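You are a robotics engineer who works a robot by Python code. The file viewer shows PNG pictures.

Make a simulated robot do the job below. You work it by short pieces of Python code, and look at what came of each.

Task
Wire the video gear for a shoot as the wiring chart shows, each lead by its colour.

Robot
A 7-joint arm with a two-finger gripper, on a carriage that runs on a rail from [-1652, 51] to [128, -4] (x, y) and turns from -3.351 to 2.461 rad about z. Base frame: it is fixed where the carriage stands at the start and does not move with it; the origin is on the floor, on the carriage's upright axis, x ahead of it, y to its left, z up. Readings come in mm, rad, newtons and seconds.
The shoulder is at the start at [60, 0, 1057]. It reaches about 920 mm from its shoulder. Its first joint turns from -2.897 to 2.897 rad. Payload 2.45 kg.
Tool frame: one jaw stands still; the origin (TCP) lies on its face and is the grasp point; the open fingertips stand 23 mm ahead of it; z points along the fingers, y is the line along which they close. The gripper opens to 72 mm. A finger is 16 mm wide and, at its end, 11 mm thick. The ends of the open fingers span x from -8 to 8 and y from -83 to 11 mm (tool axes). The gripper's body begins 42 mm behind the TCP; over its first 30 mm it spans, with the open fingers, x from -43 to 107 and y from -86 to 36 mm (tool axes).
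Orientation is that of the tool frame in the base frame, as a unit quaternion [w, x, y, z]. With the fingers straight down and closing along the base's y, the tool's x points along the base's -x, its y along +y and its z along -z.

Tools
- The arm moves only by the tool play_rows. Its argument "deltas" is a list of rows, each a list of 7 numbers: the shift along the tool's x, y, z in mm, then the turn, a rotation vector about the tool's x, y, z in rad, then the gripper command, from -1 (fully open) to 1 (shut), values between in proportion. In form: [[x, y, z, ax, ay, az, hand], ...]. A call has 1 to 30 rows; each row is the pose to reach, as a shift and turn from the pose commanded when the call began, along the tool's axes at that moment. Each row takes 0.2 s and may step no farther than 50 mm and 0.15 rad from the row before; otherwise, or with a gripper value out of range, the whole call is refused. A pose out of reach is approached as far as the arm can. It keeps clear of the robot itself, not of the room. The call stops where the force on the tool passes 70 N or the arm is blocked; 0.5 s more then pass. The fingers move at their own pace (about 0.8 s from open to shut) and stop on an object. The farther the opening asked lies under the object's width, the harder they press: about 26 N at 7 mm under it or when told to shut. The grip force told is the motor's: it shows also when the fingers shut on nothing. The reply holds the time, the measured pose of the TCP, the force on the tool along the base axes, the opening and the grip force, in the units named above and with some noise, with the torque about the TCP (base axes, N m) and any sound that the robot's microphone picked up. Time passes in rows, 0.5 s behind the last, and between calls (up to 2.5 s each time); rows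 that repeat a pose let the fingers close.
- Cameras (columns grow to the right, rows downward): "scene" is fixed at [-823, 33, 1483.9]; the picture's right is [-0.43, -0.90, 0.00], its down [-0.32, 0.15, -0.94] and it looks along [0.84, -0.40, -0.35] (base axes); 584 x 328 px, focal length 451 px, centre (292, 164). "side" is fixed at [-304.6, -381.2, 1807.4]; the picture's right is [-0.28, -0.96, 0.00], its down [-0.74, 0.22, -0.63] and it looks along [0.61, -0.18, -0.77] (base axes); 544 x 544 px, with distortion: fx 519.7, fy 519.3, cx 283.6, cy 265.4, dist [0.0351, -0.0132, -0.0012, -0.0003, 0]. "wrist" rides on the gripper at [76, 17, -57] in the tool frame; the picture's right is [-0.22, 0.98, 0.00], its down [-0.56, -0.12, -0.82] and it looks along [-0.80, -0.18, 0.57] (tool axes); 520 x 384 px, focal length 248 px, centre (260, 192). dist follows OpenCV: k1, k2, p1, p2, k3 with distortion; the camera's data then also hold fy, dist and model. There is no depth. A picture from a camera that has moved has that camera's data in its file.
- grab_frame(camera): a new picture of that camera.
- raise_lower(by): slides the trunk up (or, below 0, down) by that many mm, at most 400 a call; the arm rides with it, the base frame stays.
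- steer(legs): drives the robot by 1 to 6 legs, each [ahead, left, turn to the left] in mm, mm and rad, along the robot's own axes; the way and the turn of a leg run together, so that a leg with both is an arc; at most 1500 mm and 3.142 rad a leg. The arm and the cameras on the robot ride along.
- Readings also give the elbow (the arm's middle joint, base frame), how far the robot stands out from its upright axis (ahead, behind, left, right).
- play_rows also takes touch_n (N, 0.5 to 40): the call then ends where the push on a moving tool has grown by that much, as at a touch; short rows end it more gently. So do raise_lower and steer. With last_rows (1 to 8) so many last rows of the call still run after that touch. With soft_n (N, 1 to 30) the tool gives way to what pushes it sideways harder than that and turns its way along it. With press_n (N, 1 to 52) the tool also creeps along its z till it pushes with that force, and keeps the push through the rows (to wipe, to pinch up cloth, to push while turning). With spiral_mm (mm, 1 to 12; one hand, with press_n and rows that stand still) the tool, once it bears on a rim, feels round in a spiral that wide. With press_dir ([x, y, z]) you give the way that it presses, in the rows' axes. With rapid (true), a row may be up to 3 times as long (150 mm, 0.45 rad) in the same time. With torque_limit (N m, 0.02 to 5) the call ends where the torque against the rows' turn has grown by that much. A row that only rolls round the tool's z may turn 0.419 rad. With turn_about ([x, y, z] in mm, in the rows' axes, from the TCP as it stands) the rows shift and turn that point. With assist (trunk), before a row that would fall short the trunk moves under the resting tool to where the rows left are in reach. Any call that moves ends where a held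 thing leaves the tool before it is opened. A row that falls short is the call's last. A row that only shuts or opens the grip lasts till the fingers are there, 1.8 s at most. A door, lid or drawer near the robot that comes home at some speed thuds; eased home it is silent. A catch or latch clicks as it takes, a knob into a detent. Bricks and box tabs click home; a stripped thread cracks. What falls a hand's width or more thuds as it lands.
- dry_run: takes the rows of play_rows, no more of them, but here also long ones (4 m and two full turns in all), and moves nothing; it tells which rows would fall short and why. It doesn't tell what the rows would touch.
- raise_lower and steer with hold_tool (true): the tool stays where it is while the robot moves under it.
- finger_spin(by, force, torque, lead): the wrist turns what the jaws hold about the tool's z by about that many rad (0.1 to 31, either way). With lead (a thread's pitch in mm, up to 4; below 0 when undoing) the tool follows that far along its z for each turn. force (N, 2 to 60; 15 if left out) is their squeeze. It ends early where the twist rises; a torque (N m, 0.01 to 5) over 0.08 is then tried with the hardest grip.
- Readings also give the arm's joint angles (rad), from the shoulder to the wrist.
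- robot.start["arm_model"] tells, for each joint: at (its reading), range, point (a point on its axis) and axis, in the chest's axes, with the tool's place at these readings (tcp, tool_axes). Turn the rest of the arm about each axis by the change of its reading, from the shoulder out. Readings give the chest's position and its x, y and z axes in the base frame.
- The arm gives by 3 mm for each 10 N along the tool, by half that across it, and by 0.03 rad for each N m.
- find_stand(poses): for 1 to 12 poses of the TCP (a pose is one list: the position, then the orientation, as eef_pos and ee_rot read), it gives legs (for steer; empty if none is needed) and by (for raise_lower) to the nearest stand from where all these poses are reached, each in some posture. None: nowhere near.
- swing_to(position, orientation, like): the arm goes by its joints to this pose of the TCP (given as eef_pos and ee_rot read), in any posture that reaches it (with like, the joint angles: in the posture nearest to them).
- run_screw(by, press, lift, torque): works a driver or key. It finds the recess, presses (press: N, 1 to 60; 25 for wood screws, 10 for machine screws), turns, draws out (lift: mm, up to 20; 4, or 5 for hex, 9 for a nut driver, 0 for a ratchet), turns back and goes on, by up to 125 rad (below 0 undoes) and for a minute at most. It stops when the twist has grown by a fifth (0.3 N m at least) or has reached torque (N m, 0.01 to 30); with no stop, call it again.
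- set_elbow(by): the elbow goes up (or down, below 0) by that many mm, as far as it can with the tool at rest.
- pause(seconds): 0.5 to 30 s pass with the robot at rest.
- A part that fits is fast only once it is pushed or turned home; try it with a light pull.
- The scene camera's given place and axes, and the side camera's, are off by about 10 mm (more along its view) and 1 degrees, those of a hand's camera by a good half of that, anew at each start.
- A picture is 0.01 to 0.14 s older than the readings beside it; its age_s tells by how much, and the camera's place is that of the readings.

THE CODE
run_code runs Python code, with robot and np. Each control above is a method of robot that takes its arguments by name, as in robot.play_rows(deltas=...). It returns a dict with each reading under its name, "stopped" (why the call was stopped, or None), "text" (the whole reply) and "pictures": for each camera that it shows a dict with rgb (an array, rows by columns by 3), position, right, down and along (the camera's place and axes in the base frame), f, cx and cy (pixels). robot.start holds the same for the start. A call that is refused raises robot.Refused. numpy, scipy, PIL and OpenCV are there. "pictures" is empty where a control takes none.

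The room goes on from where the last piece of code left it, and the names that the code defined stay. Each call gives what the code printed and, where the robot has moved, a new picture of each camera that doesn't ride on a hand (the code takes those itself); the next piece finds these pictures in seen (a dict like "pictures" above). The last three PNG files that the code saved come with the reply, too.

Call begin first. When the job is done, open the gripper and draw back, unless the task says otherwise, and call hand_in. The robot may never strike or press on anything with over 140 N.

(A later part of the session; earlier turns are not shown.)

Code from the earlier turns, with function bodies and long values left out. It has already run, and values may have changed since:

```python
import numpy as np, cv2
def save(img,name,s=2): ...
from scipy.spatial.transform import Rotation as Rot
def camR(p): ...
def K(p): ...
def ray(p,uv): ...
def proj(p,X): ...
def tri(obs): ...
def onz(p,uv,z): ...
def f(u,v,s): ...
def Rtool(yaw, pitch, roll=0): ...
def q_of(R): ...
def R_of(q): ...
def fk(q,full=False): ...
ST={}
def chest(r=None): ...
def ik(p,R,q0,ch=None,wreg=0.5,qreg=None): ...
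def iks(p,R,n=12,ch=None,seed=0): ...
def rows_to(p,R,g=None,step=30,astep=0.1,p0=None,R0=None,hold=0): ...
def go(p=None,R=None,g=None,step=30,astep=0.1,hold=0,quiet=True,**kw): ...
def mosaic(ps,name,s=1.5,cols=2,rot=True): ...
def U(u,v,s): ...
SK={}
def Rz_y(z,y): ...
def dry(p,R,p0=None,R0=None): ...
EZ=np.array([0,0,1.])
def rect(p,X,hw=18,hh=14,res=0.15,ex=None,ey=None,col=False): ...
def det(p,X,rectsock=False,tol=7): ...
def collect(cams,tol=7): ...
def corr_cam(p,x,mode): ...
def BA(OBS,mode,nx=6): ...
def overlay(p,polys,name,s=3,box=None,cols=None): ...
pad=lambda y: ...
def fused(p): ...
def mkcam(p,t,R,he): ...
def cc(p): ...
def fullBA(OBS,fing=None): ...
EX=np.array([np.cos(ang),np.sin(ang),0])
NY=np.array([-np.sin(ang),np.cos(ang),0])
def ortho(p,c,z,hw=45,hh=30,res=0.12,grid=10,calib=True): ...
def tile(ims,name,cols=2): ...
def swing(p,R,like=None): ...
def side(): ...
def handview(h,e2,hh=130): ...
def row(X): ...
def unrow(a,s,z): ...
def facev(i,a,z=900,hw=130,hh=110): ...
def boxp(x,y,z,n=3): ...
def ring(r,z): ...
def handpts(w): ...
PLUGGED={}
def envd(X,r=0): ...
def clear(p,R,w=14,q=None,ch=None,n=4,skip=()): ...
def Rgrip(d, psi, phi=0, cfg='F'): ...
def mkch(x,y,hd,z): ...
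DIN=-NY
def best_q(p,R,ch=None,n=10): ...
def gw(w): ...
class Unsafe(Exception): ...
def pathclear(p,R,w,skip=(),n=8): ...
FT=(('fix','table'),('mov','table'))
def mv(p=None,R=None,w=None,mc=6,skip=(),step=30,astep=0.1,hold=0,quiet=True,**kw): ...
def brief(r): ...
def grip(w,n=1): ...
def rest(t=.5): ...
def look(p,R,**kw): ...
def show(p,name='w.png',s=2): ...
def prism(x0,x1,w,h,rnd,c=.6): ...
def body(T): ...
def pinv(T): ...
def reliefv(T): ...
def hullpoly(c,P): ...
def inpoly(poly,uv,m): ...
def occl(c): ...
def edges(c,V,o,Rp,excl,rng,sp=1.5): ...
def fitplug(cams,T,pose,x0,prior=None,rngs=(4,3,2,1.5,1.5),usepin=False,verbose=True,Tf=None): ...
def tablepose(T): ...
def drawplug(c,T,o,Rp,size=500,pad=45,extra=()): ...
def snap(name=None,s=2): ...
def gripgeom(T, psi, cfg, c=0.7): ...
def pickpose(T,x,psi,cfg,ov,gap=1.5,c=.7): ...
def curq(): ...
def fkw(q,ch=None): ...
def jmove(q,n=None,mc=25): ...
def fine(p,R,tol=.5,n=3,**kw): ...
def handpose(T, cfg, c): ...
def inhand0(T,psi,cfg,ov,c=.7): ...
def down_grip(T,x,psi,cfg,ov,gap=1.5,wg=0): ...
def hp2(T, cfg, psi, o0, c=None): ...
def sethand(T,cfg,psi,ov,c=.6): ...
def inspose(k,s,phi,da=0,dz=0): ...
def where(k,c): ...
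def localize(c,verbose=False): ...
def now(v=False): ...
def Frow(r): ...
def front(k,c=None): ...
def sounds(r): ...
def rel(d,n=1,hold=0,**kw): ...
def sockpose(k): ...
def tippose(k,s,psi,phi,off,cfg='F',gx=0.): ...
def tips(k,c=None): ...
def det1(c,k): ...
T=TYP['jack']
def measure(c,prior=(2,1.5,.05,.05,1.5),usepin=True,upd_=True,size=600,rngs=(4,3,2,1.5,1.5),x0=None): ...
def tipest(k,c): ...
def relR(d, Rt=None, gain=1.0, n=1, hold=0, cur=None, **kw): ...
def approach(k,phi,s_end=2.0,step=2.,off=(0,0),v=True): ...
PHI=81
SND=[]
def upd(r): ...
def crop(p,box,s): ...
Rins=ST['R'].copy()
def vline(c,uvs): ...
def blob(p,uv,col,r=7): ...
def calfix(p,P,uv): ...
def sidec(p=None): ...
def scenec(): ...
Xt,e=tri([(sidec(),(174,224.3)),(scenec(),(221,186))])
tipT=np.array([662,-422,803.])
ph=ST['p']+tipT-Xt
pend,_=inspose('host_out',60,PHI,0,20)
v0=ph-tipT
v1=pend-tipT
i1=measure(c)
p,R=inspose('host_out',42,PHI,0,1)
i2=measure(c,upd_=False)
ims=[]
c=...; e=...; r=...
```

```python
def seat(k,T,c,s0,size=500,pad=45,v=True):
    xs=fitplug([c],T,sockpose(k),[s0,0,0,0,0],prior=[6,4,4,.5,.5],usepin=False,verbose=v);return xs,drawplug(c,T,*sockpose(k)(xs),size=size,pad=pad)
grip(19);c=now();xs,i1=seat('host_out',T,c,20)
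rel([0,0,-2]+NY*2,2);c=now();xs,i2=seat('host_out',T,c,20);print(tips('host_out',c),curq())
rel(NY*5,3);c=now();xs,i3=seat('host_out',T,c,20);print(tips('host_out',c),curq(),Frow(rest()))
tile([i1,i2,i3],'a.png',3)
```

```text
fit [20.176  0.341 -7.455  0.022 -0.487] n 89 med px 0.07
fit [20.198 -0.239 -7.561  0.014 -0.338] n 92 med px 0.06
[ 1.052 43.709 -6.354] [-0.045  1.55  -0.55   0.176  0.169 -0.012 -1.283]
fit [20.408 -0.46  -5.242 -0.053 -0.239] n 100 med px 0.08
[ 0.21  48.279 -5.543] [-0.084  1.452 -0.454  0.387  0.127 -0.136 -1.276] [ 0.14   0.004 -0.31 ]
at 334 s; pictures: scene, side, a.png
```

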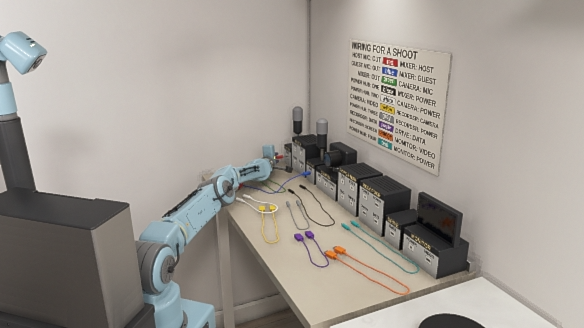

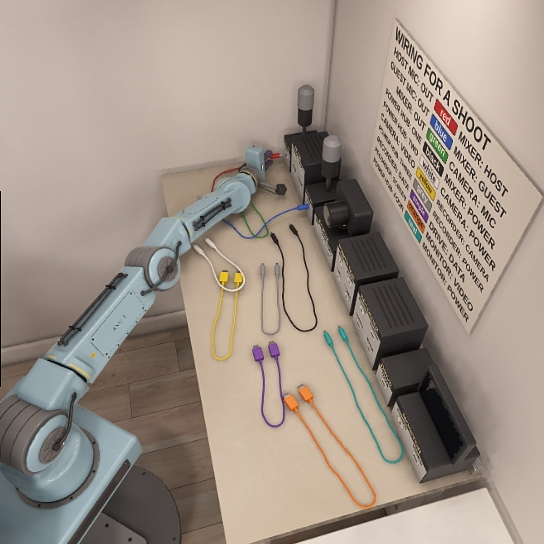

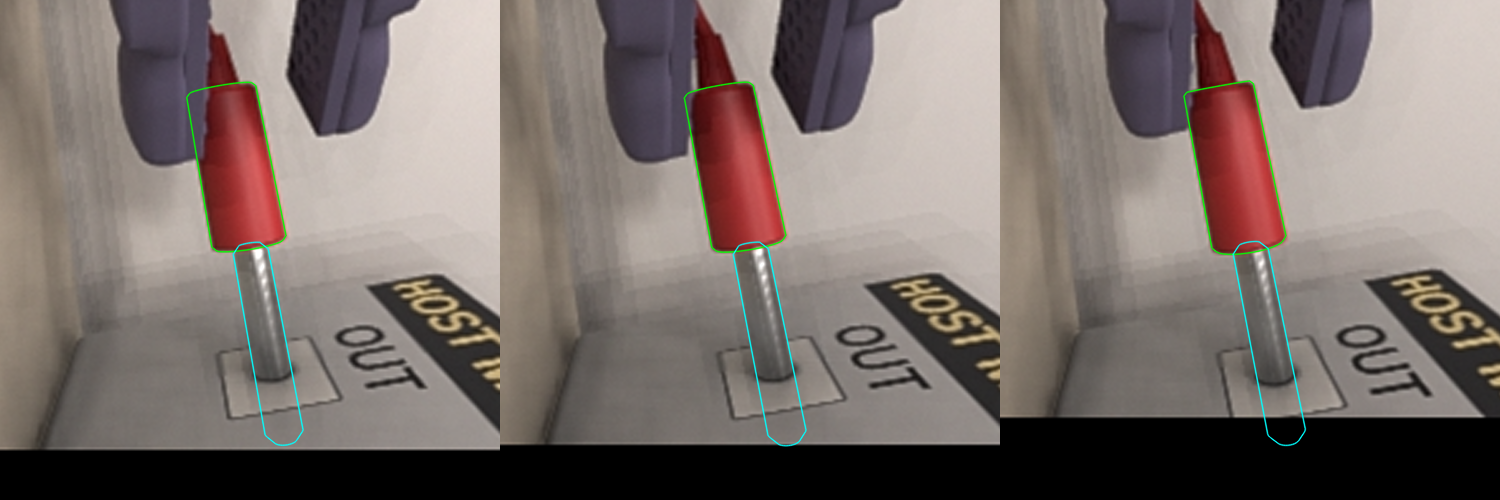

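```python
def tipw(c,off=0): return c['tp']+c['tR']@np.array([0,-off,23.])
def moveto_tip(P,off,n=3,tol=.7):
    for i in range(n):
        c=now();e=P-tipw(c,off)
        if np.linalg.norm(e)<tol: break
        rel(e*(1 if i==0 else .7),max(1,int(np.linalg.norm(e)/2)))
    return now()
o,Rp=sockpose('host_out')([20.3,-.4,-6.2,0,-.3]);P=o-Rp[:,0]*(28+6.2);print(row(P)-row(SK['host_out']))
c=moveto_tip(P,6.5);xs,i1=seat('host_out',T,c,20)
c=moveto_tip(P,3.2);xs,i2=seat('host_out',T,c,20);print(Frow(rest()),row(tipw(c,3))-row(SK['host_out']))
r=grip(0);brief(r);c=now();xs,i3=seat('host_out',T,c,20)
tile([i1,i2,i3],'a.png',3)
```

```text
[ 5.886 54.18  -0.68 ]
fit [26.977 -2.706 18.754 -0.006 -0.294] n 129 med px 0.07
fit [26.009 -0.122 13.246 -0.043 -1.426] n 122 med px 0.06
[ 0.004 -0.14  -0.03 ] [ 6.006 53.449 -2.087]
t=338.3 p=[829.9, -671.0, 837.5] F=[-0.8, -0.2, 0.8] M=[0.0, -0.02, -0.02] w=6.3 gf=25.2 mean force: [-0.21, 0.25, 0.23]
fit [20.176 -1.409 -6.819  0.007 -1.341] n 110 med px 0.05
at 338 s; pictures: scene, side, a.png
```

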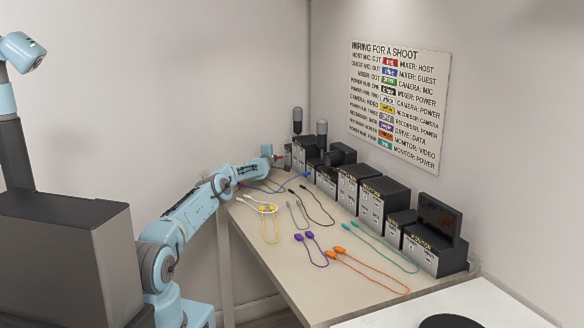

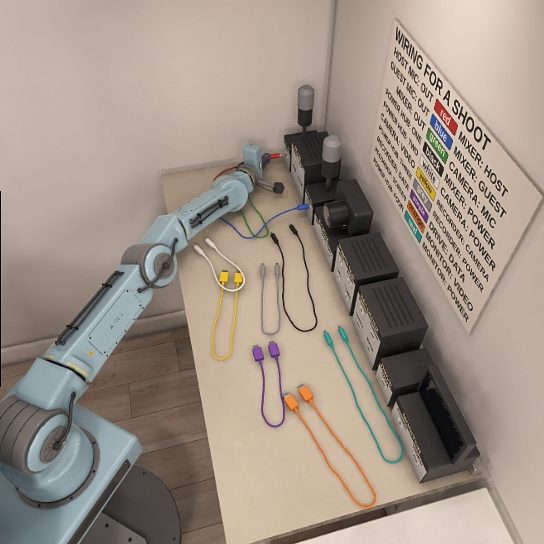

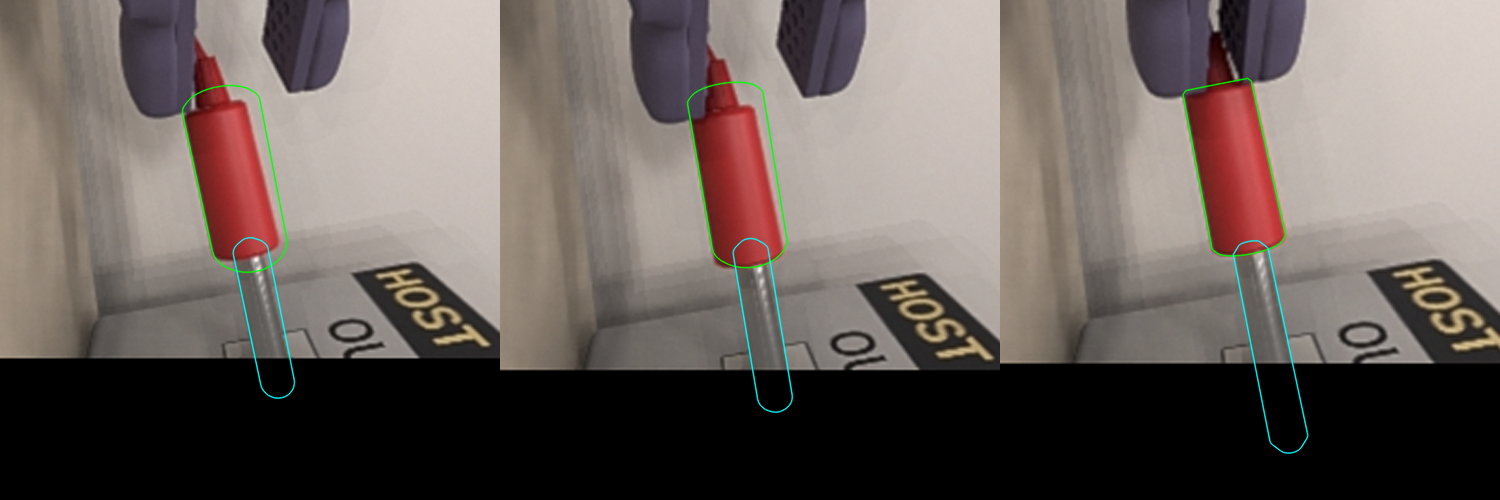

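```python
def reltip(d,rot=(0,0,0),n=2,hold=2,off=3,**kw):
    v=ST['R'].T@np.array(d,float);a=ST['R'].T@np.array(rot,float);tp=np.array([0,-off,23.]);v=v+tp-Rot.from_rotvec(a).as_matrix()@tp
    rows=[[*map(float,v*(i+1)/n),*map(float,a*(i+1)/n),ST['g']] for i in range(n)];rows+=[rows[-1]]*hold
    return upd(robot.play_rows(deltas=rows,**kw))
def seat(k,T,c,x0,size=500,pad=45,v=True):
    x0=[x0,0,0,0,0] if np.isscalar(x0) else [x0[0],x0[1],x0[2],0,0]
    xs=fitplug([c],T,sockpose(k),x0,prior=[3,2,2,.5,.5],usepin=False,verbose=v,rngs=(3,3,2,1.5,1.5));return xs,drawplug(c,T,*sockpose(k)(xs),size=size,pad=pad)
ims=[]
for i in range(3):
    r=reltip(-EX*1.8+EZ*.5+DIN*.3,[0,0,.012]);c=now();xs,im=seat('host_out',T,c,[xs[0],xs[1]*.7,xs[2]+1.8],380,v=False);ims.append(im)
    print(row(tipw(c,3))-row(SK['host_out']),xs,Frow(r),r['gripper_width'])
for i in range(9):
    r=reltip(DIN*1.7);c=now();xs,im=seat('host_out',T,c,[xs[0]-1.2,xs[1]*.7,xs[2]*.7],380,v=False);ims.append(im);F=Frow(r)
    print(row(tipw(c,3))-row(SK['host_out']),xs,F,r['gripper_width'],curq()[3],sounds(r))
    if np.linalg.norm(F)>12 or curq()[3]<.22: break
tile(ims,'a.png',4)
```

```text
[ 3.932 53.546 -0.393] [20.002 -1.124 -4.921 -0.06  -0.406] [-0.395  1.469  0.46 ] 6.3
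[ 2.897 52.6   -0.153] [19.007 -1.343 -3.601  0.003  0.019] [-0.042  1.71   0.31 ] 6.3
[ 0.868 53.197  0.619] [19.389 -0.274 -1.622 -0.049 -0.251] [0.699 0.702 0.43 ] 6.3
[ 0.765 52.422  0.33 ] [18.628 -0.133 -1.122 -0.046 -0.703] [ 0.87   1.647 -0.44 ] 6.3 0.471 []
[ 0.719 51.304  0.782] [17.497 -0.294 -1.027 -0.05  -0.094] [0.193 3.498 0.38 ] 6.3 0.435 []
[ 0.611 47.93   0.321] [14.152 -0.268 -1.133  0.007 -0.608] [0.407 3.034 0.08 ] 6.3 0.422 []
[-0.315 47.572  0.637] [13.649 -0.554 -0.636 -0.088 -0.011] [0.507 2.707 0.25 ] 6.3 0.412 []
[-0.384 45.823 -0.017] [11.905 -0.83  -0.295 -0.101 -0.49 ] [-0.102  2.678  0.36 ] 6.3 0.368 []
[ 1.653 44.379  0.66 ] [10.674  0.001 -2.466  0.101 -0.539] [-2.451 10.12   0.07 ] 6.3 0.279 []
[ 1.882 44.894  1.14 ] [ 9.729  0.01  -2.61   0.174 -0.025] [-1.601 12.107  0.32 ] 6.3 0.241 []
at 347 s; pictures: scene, side, a.png
```

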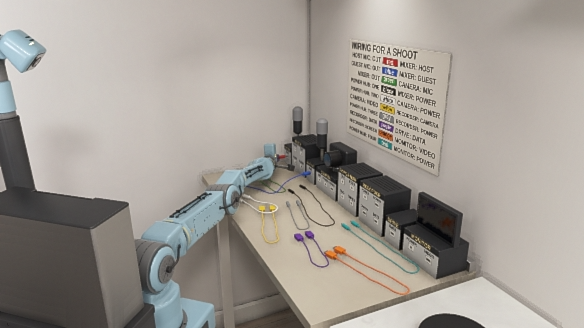

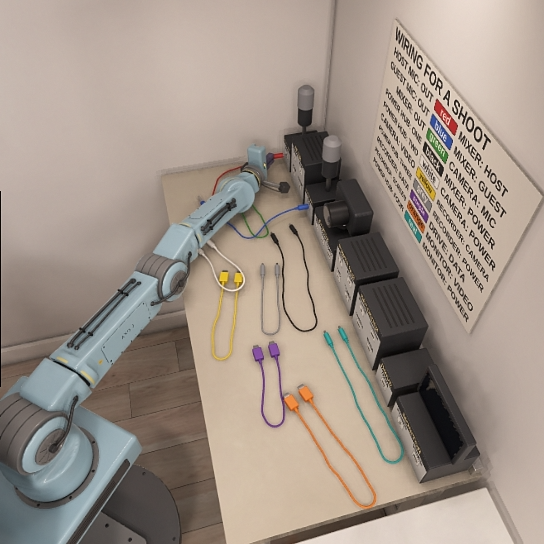

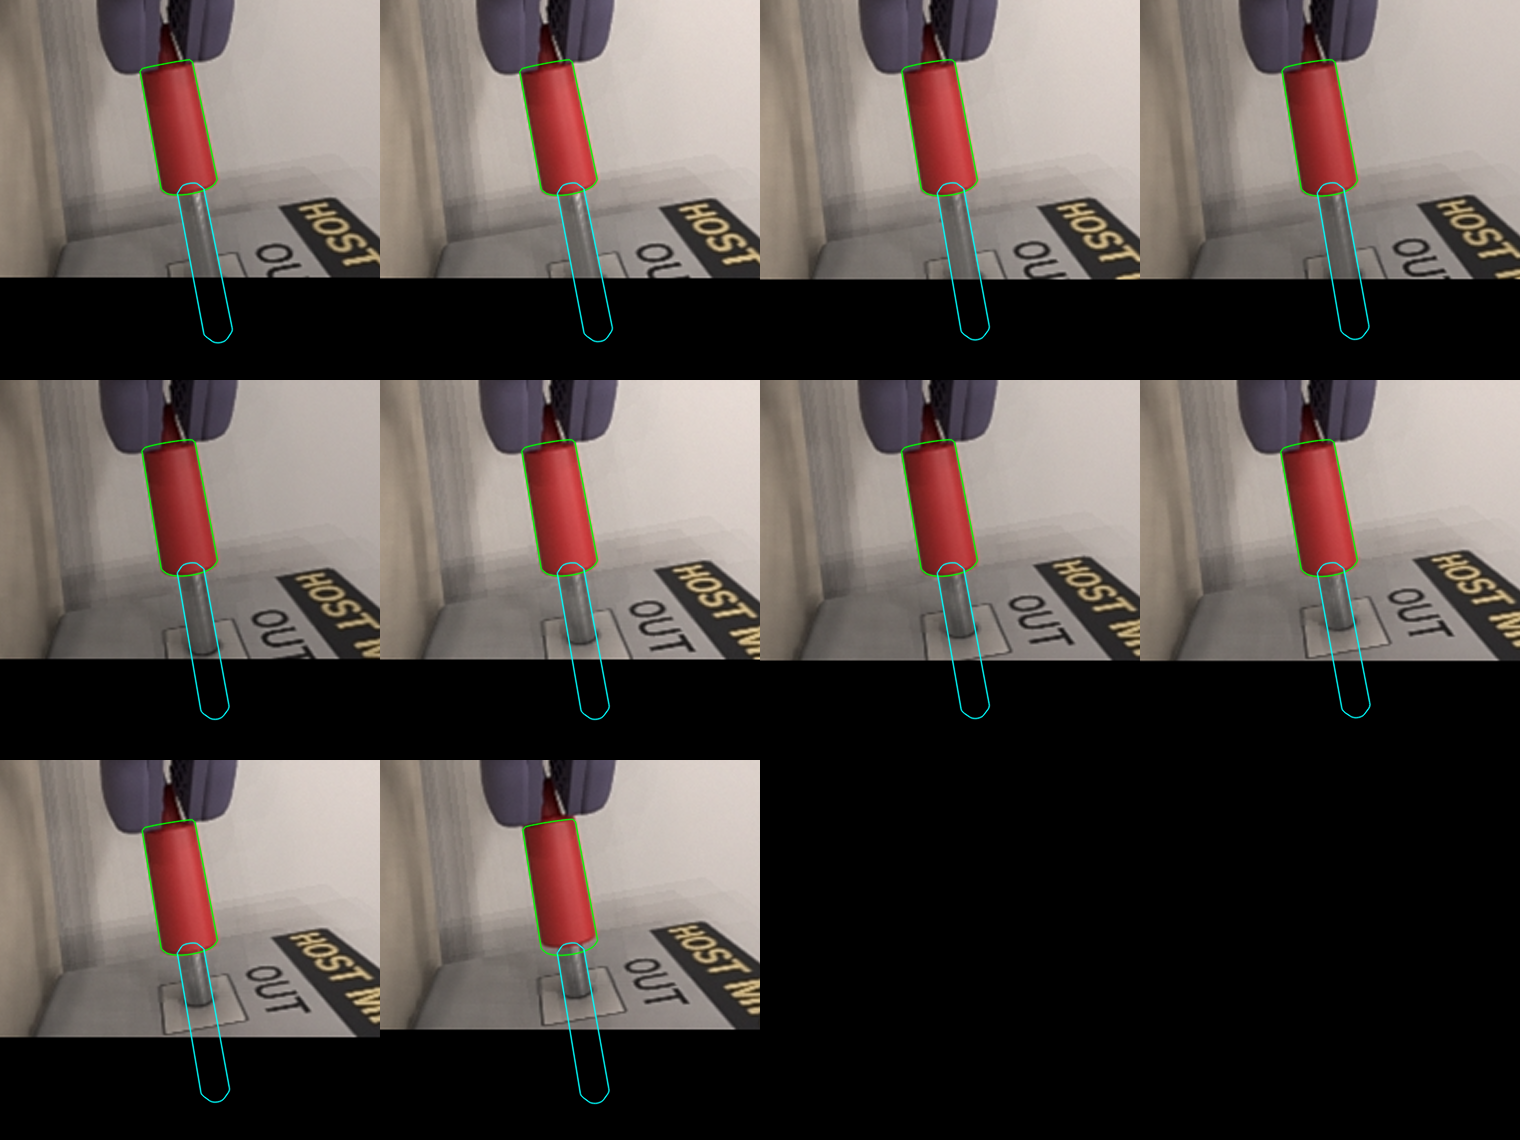

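```python
ims=[]
for i in range(4):
    r=reltip(DIN*1.2-EX*.6);c=now();xs,im=seat('host_out',T,c,[xs[0]-.5,0,xs[2]*.7],380,v=False);ims.append(im);F=Frow(r)
    print(row(tipw(c,3))-row(SK['host_out']),xs,F,r['gripper_width'],curq()[3],sounds(r))
    if np.linalg.norm(F)>17: break
r=reltip(NY*3.5);print(Frow(r));grip(13);r=reltip(NY*5-EZ*1.5);c=now();xs,im=seat('host_out',T,c,[xs[0],0,-1],380);ims.append(im)
print(row(tipw(c,3))-row(SK['host_out']),Frow(r));tile(ims,'a.png',3);show(c)
```

```text
[ 1.479 44.336  0.718] [10.651 -0.297 -2.449  0.083 -0.231] [-0.468 12.021  0.64 ] 6.3 0.239 []
[-0.433 41.638  0.714] [ 7.811 -0.394 -1.224 -0.111 -0.132] [0.079 9.817 0.64 ] 6.3 0.243 []
[-0.869 41.048  1.065] [ 7.213 -0.107 -0.56  -0.107 -0.007] [0.789 8.868 0.17 ] 6.3 0.23 []
[-1.278 40.243  0.704] [ 6.383 -0.358  0.045 -0.128 -0.179] [0.829 9.83  0.77 ] 6.3 0.23 []
[1.356 4.734 1.31 ]
fit [ 6.051  0.197 -0.455 -0.118  0.218] n 123 med px 0.06
[-2.199 45.909 -0.528] [ 0.17   0.315 -0.19 ]
at 354 s; pictures: scene, side, a.png, w.png
```

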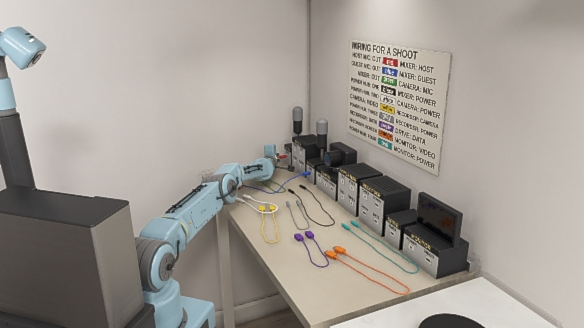

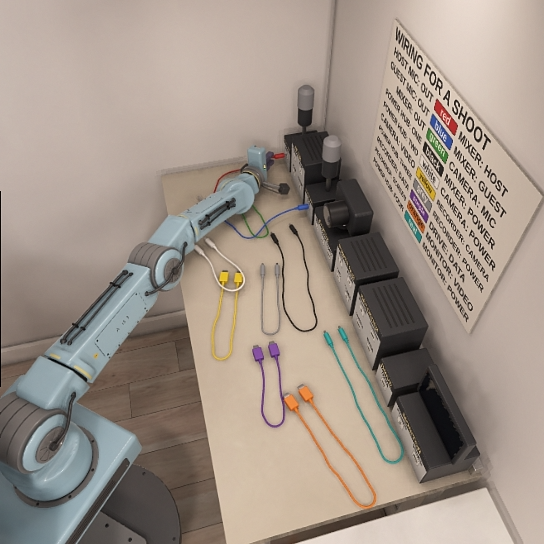

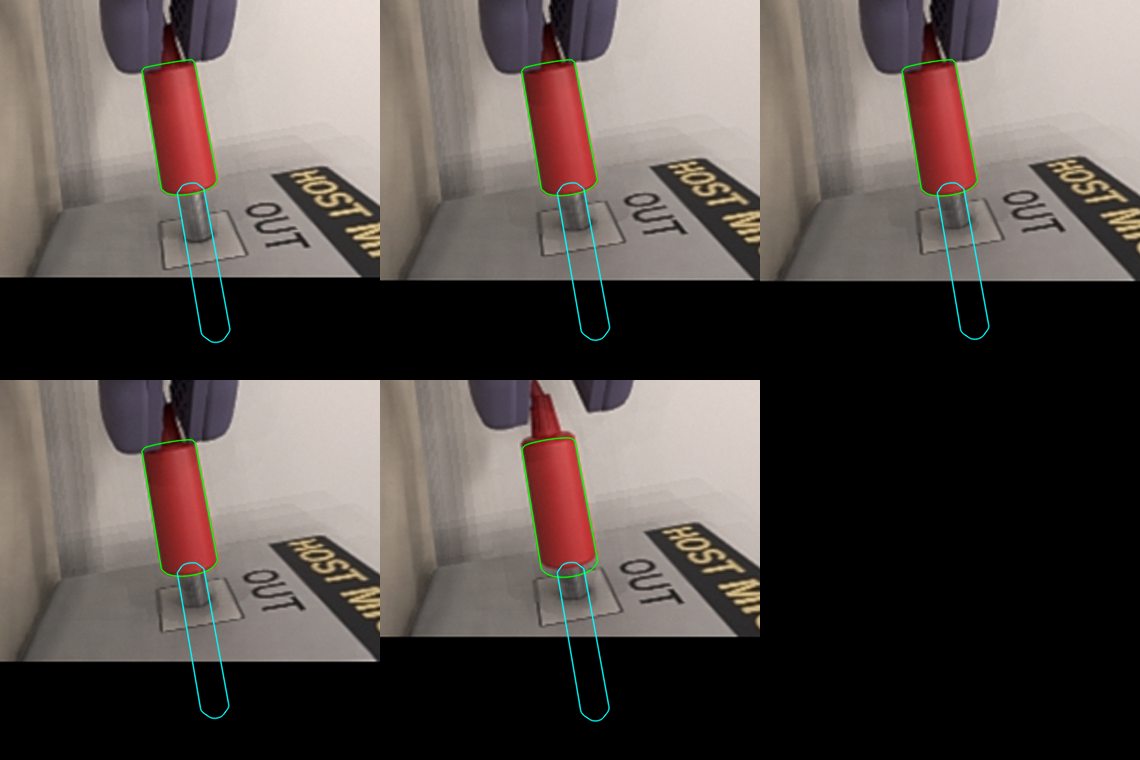

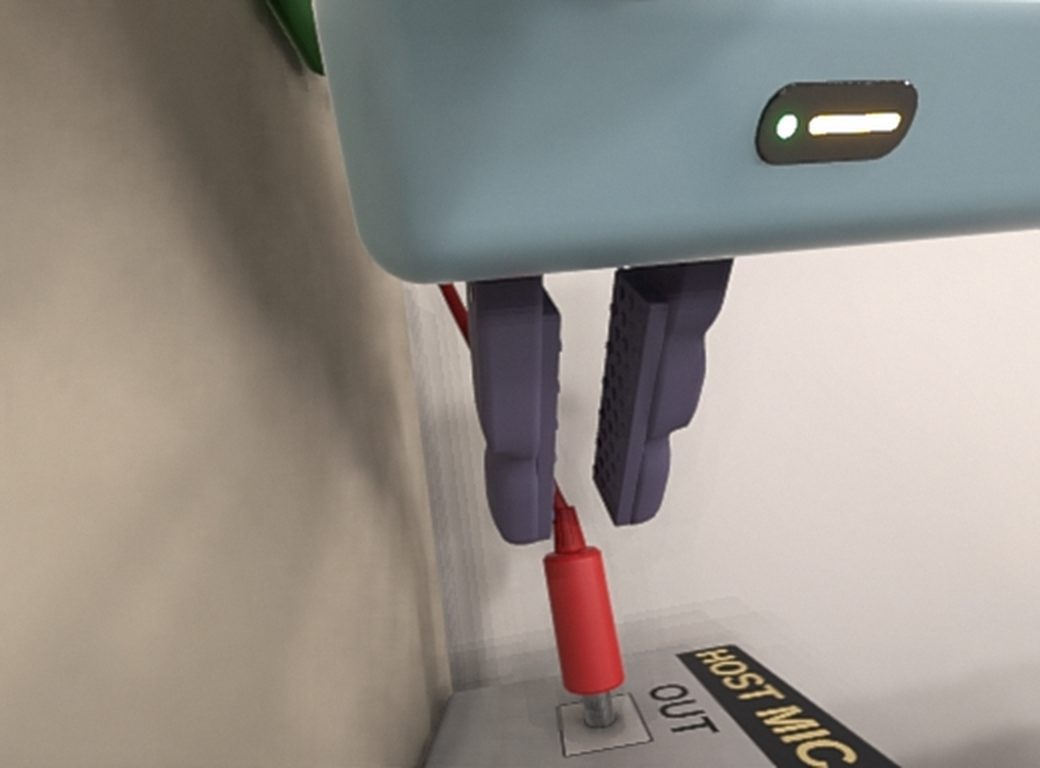

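```python
S=SK['host_out']
r=reltip(-EZ*3.5+NY*2);c=moveto_tip(S+NY*48.8+EX*1.0-EZ*3.5,2);a=c
c=moveto_tip(S+NY*48.8+EX*1.0-EZ*.5,2);b=c;print(row(tipw(c,2))-row(S),Frow(rest()))
r=grip(0);brief(r);c=now();xs,im=seat('host_out',T,c,[7.3,0,0],380)
tile([crop({'rgb':np.ascontiguousarray(k['rgb'][::-1,::-1])},(210,170,360,384),3) for k in (a,b,c)],'a.png',3)
```

```text
[ 0.693 48.302 -0.545] [ 0.353  0.221 -0.56 ]
t=358.1 p=[825.8, -675.4, 840.2] F=[-0.4, 1.4, 0.0] M=[0.0, 0.01, -0.03] w=3.0 gf=26.0 mean force: [-0.1, 0.32, -0.07]
fit [ 7.517 -0.296 -2.105  0.131 -0.032] n 128 med px 0.07
at 358 s; pictures: scene, side, a.png
```

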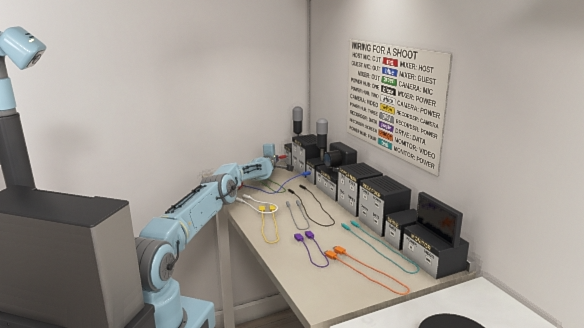

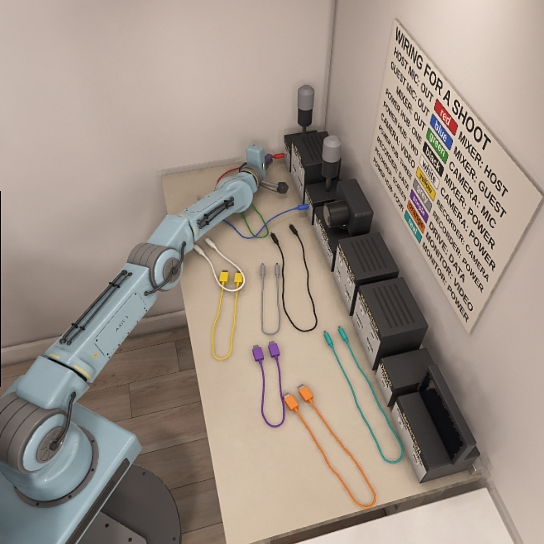

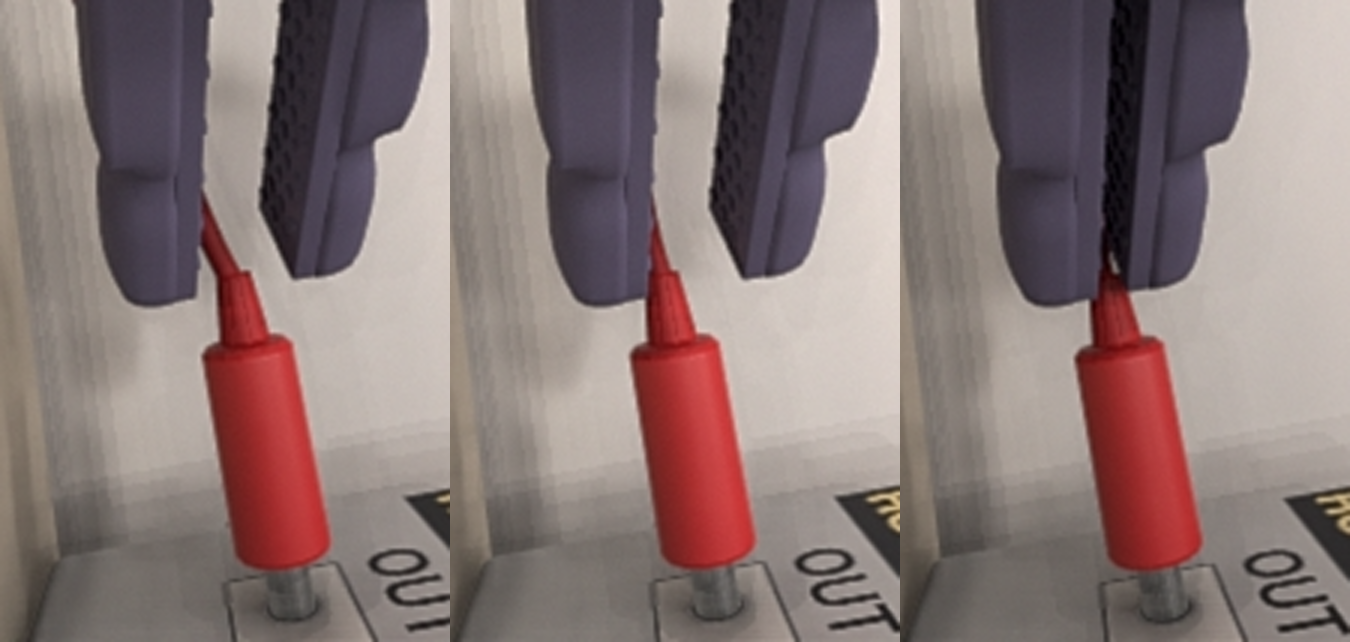

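```python
ims=[];n0=len(SND)
for i in range(14):
    r=reltip(DIN*1.3-EX*(.3 if i>2 else 0),off=2);c=now();xs,im=seat('host_out',T,c,[xs[0]-.5,0,xs[2]*.7],380,v=False);ims.append(im);F=Frow(r)
    print(row(tipw(c,2))-row(S),xs[:3],F,r['gripper_width'],curq()[3],sounds(r))
    if np.linalg.norm(F)>18 or len(SND)>n0 or r['gripper_width']<1: break
tile(ims[-8:],'a.png',4)
```

```text
[ 1.516 49.07  -0.506] [ 7.839 -0.139 -1.915] [-0.71  4.56 -0.38] 3.0 0.387 []
[ 1.54  48.188  0.195] [ 7.189  0.301 -1.904] [-0.736  7.691 -0.26 ] 3.0 0.368 []
[ 1.757 47.111  0.168] [ 6.402  0.095 -2.157] [-3.476 12.88  -0.63 ] 3.0 0.314 []
[ 2.376 46.318  1.909] [ 5.972  0.629 -3.322] [-3.887 14.528 -0.87 ] 3.0 0.267 []
[ 1.777 45.087  1.424] [ 4.862  0.285 -2.91 ] [-0.846 10.309  0.25 ] 3.0 0.257 []
[-0.266 43.32   1.657] [ 2.942  0.571 -0.979] [-0.232  8.867 -0.02 ] 3.0 0.246 []
[-0.17  42.803  0.77 ] [ 2.485 -0.205 -0.657] [0.158 8.229 0.14 ] 3.0 0.244 []
[-0.225 42.806  0.861] [ 2.499 -0.197 -0.593] [-0.004  8.964  0.09 ] 3.0 0.246 ['out of reach, approached as far as the arm can: row 4 (row 4: the arm is stretched; short by 3.0 mm and 0.0 rad)']
[-0.826 42.283  1.498] [2.046 0.333 0.043] [ 1.475 10.32   0.41 ] 3.0 0.25 []
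[-0.938 43.419  1.202] [2.583 0.521 0.47 ] [ 2.736 10.619 -0.16 ] 3.0 0.288 ['stopped in row 4: the held thing left the tool; the commanded pose is now the measured one']
[-1.309 42.436  1.593] [1.675 0.677 0.683] [ 1.526  6.03  -0.11 ] 3.0 0.264 []
[-1.493 42.248  1.691] [1.72  0.578 0.81 ] [ 1.015  7.695 -0.47 ] 3.0 0.243 []
[-1.498 40.953  0.583] [0.737 0.567 1.675] [ 1.665  9.325 -0.33 ] 3.0 0.25 []
[-1.495 40.856  0.461] [0.74  0.413 1.808] [ 1.812  9.43  -0.59 ] 3.0 0.246 []
at 372 s; pictures: scene, side, a.png
```

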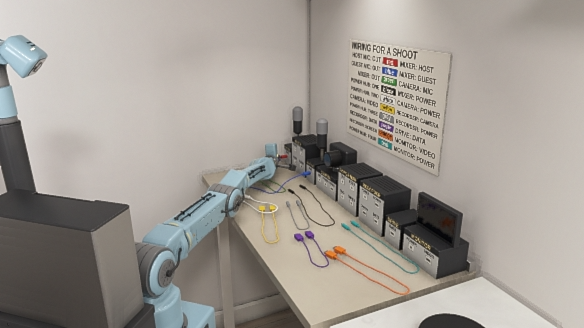

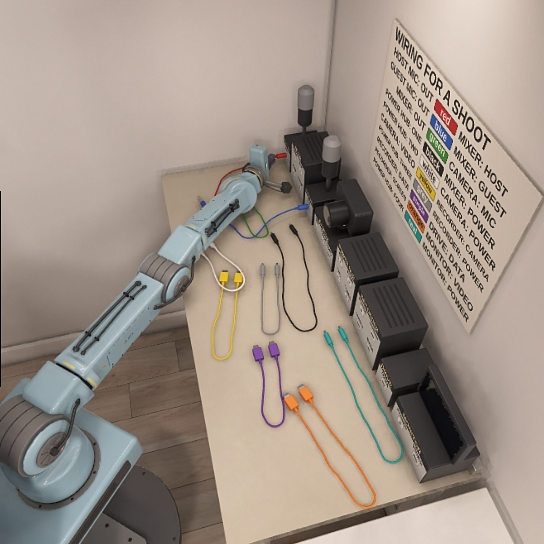

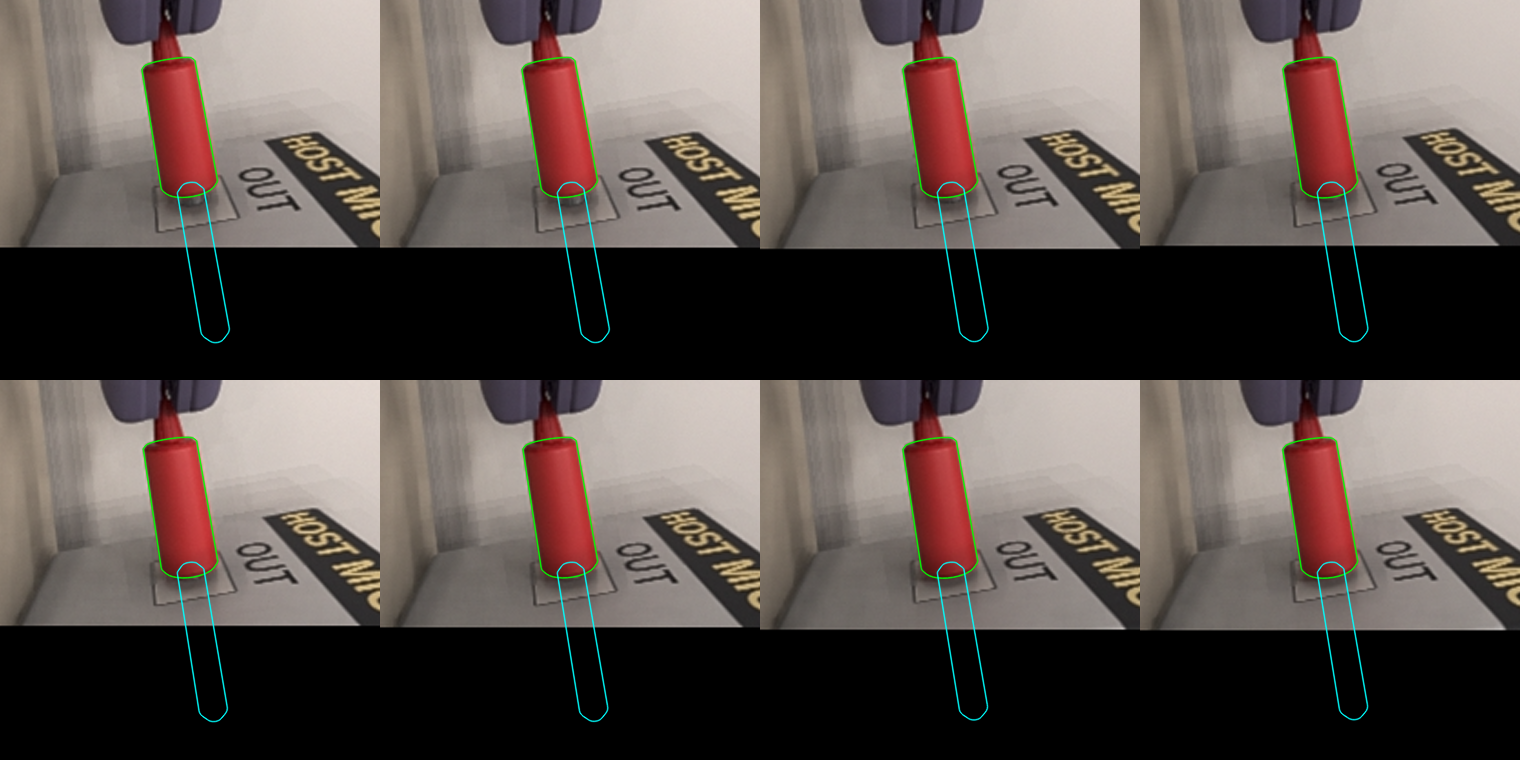

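```python
ims=[]
for i in range(5):
    r=reltip(DIN*1.2-EX*.6,off=2);c=now();xs,im=seat('host_out',T,c,[xs[0]-.3,0,xs[2]*.7],380,v=False);ims.append(im);F=Frow(r)
    print(row(tipw(c,2))-row(S),xs[:3],F,r['gripper_width'],curq()[3],sounds(r))
    if np.linalg.norm(F)>18 or abs(F[0])>5 or len(SND)>n0 or r['gripper_width']<1: break
tile(ims[-8:],'a.png',4)
```

```text
SOUND 372.4 heard: snap
[-2.273 39.783  0.443] [0.005 0.565 1.77 ] [ 2.43  10.479 -0.72 ] 3.0 0.262 ['heard: snap']
at 372 s; pictures: scene, side, a.png
```

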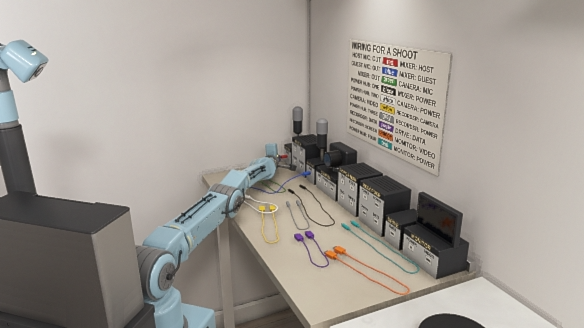

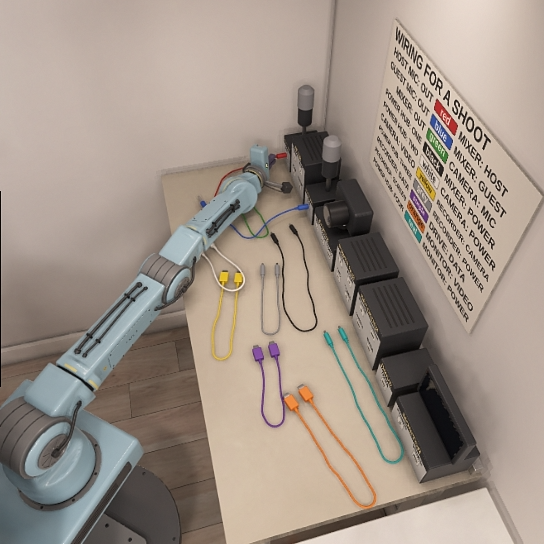

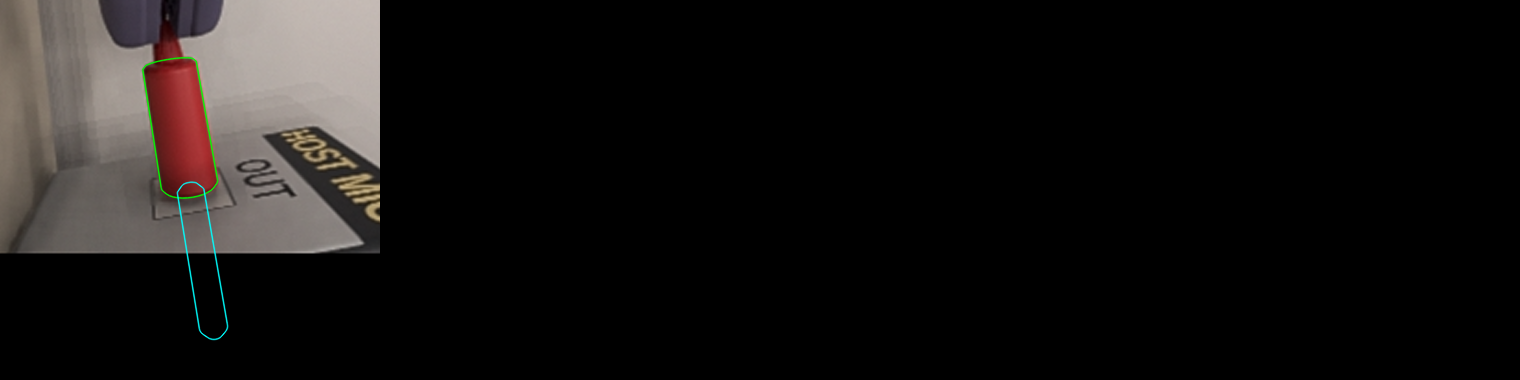

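```python
ims=[]
for i in range(2):
    r=reltip(DIN*1.0-EX*.6,off=2);c=now();xs,im=seat('host_out',T,c,[xs[0]-.3,0,xs[2]*.7],500,35,v=False);ims.append(im);F=Frow(r)
    print(row(tipw(c,2))-row(S),xs[:3],F,r['gripper_width'],curq()[3],sounds(r))
    if abs(F[0])>4.5: break
r=reltip(NY*3+EX*1.5,off=2);print(Frow(r));grip(14);r=reltip(NY*2-EZ*2);print(Frow(r))
c=now();ims.append(crop({'rgb':np.ascontiguousarray(c['rgb'][::-1,::-1])},(240,255,365,380),4))
r=rel(-ST['R'][:,2]*30,5,touch_n=3);brief(r);PLUGGED['host_out']=7
mv(ST['p']-ST['R'][:,2]*30+[0,0,25],step=8);mv(ST['p']+[-60,60,110],step=15)
tile(ims,'a.png',3)
r=upd(robot.raise_lower(by=120,hold_tool=True));print(curq());k=snap('w.png')
```

```text
[-2.555 39.774  0.638] [0.025 0.598 1.854] [ 4.022 10.788 -2.05 ] 3.0 0.272 []
[-2.65  39.44   0.905] [-0.029  0.478  1.719] [ 4.558 12.235 -0.95 ] 3.0 0.276 []
[ 2.465  9.35  -1.23 ]
[-0.201 -0.286 -0.02 ]
t=379.7 p=[798.0, -666.4, 843.8] F=[0.4, -0.3, 0.7] M=[0.01, 0.03, -0.02] w=13.3 gf=0.0
[-0.129  0.916 -0.248  1.494  0.143 -0.831 -1.206]
at 386 s; pictures: scene, side, a.png, w.png
```

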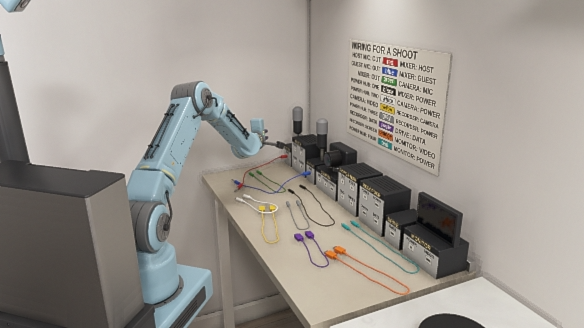

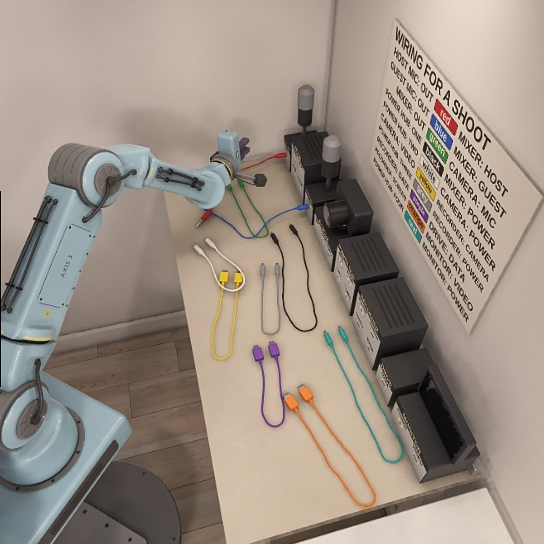

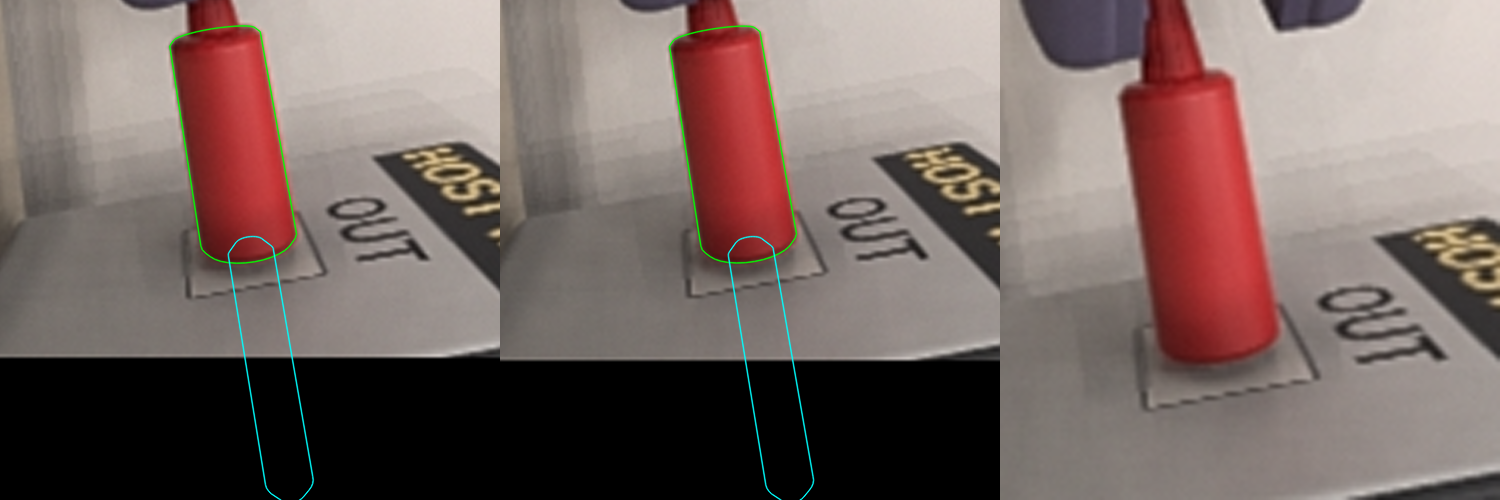

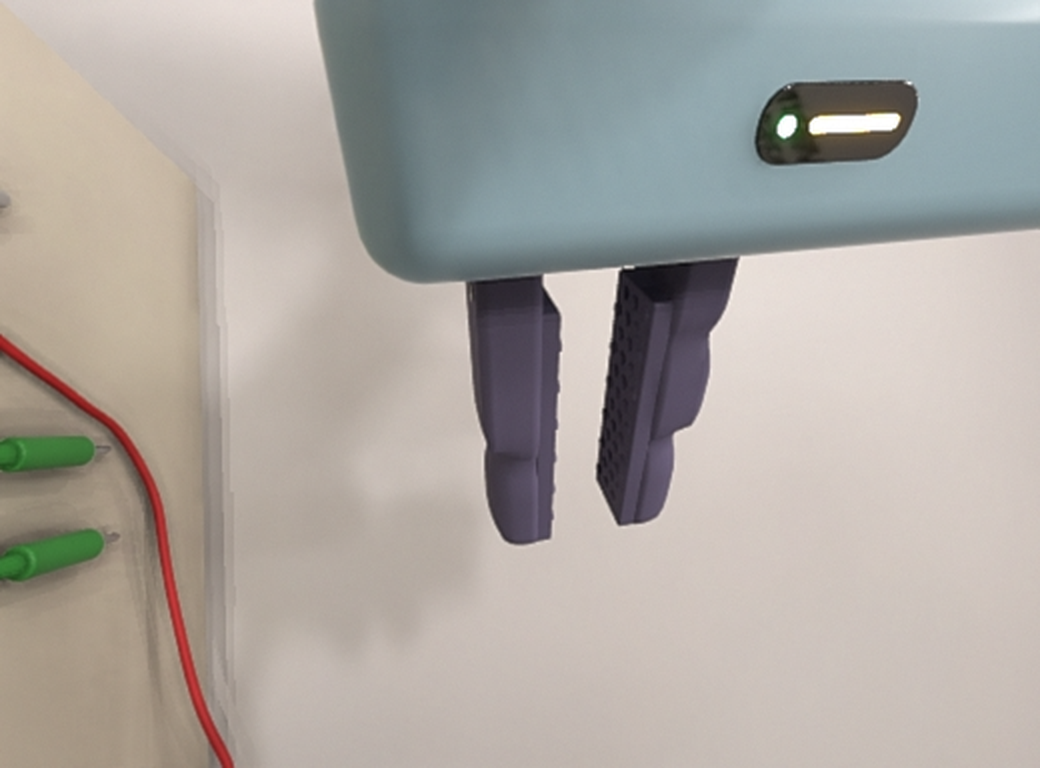

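```python
def sortho(c,ctr,hw,hh,res=.6,z=805,grid=50):
    return ortho(c,ctr,z,hw,hh,res,grid,calib=False)
sc=sidec();tile([sortho(sc,(700,-550),200,190,.35)],'a.png',1)
for yaw,xy,psi in [(135,(672,-445),72),(250,(730,-548),72),(250,(730,-548),42)]:
    p,R=pickpose(T,[*xy,yaw],psi,'F',14);print(yaw,psi,p,clear(p,R,20,skip=FT,n=2))
    for q in iks(p,R,12): print('   ',q)
sethand(T,'F',42,11)
for phi in (40,50,60):
    p,R=inspose('mix_host',0,phi);print(phi,clear(p,R,13,n=3))
    for q in iks(p,R,10): print('   ',q)
```

```text
135 72 [ 697.885 -459.217  825.046] [(32.1, 'palm', 'table'), (56.5, 'motor', 'table')]
    [-0.119  1.353 -0.134  0.481 -0.496  1.987 -0.58 ]
    [ 0.119  1.521  1.364  0.481  2.722 -2.282 -1.928]
250 72 [ 731.946 -518.532  825.046] [(32.1, 'palm', 'table'), (56.5, 'motor', 'table')]
    [-0.403  1.474 -1.246  0.631 -1.711 -1.532  1.464]
    [ 0.042  1.35   0.704  0.63   2.56  -1.554  2.064]
    [-0.162  1.286 -0.087  0.631 -0.623  1.358 -2.137]
250 42 [ 732.914 -515.872  822.035] [(21.5, 'motor', 'table'), (22.8, 'palm', 'table')]
    [-0.609  1.662 -1.611  0.807 -1.863 -1.302  1.522]
    [-0.167  1.295  0.24   0.806  2.367 -1.428  2.343]
    [-0.398  1.316 -0.433  0.807 -0.818  1.17  -1.734]
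    [ 0.101  1.717  1.759  0.806  2.842  2.252 -2.22 ]
40 [(5.7, 'cam', 'dev'), (11.8, 'fix', 'dev'), (11.8, 'mov', 'dev')]
    [-0.186  1.608 -1.401  0.508 -1.567 -0.49   0.96 ]
    [ 0.21   1.499  0.873  0.507  1.467 -0.625  2.129]
    [ 0.003  1.422 -0.155  0.508 -0.713  0.322 -1.48 ]
50 [(5.7, 'cam', 'dev'), (11.8, 'fix', 'dev'), (11.8, 'mov', 'dev')]
    [-0.172  1.485 -0.884  0.656 -1.449 -0.186  0.319]
    [ 0.297  1.511  0.993  0.656  1.063 -0.568  2.505]
    [-0.057  1.401 -0.393  0.656 -0.828  0.035 -0.876]
60 [(5.7, 'cam', 'dev'), (11.8, 'fix', 'dev'), (11.8, 'mov', 'dev')]
    [ 0.168  1.391  0.322  0.732 -2.606  0.332  0.203]
    [ 0.391  1.667  1.451  0.732  0.602 -0.624  2.61 ]
    [-0.128  1.439 -0.642  0.732  2.842  0.206  2.02 ]
    [-0.164  1.47  -0.788  0.732 -0.345 -0.229 -0.714]
at 386 s; pictures: a.png
```

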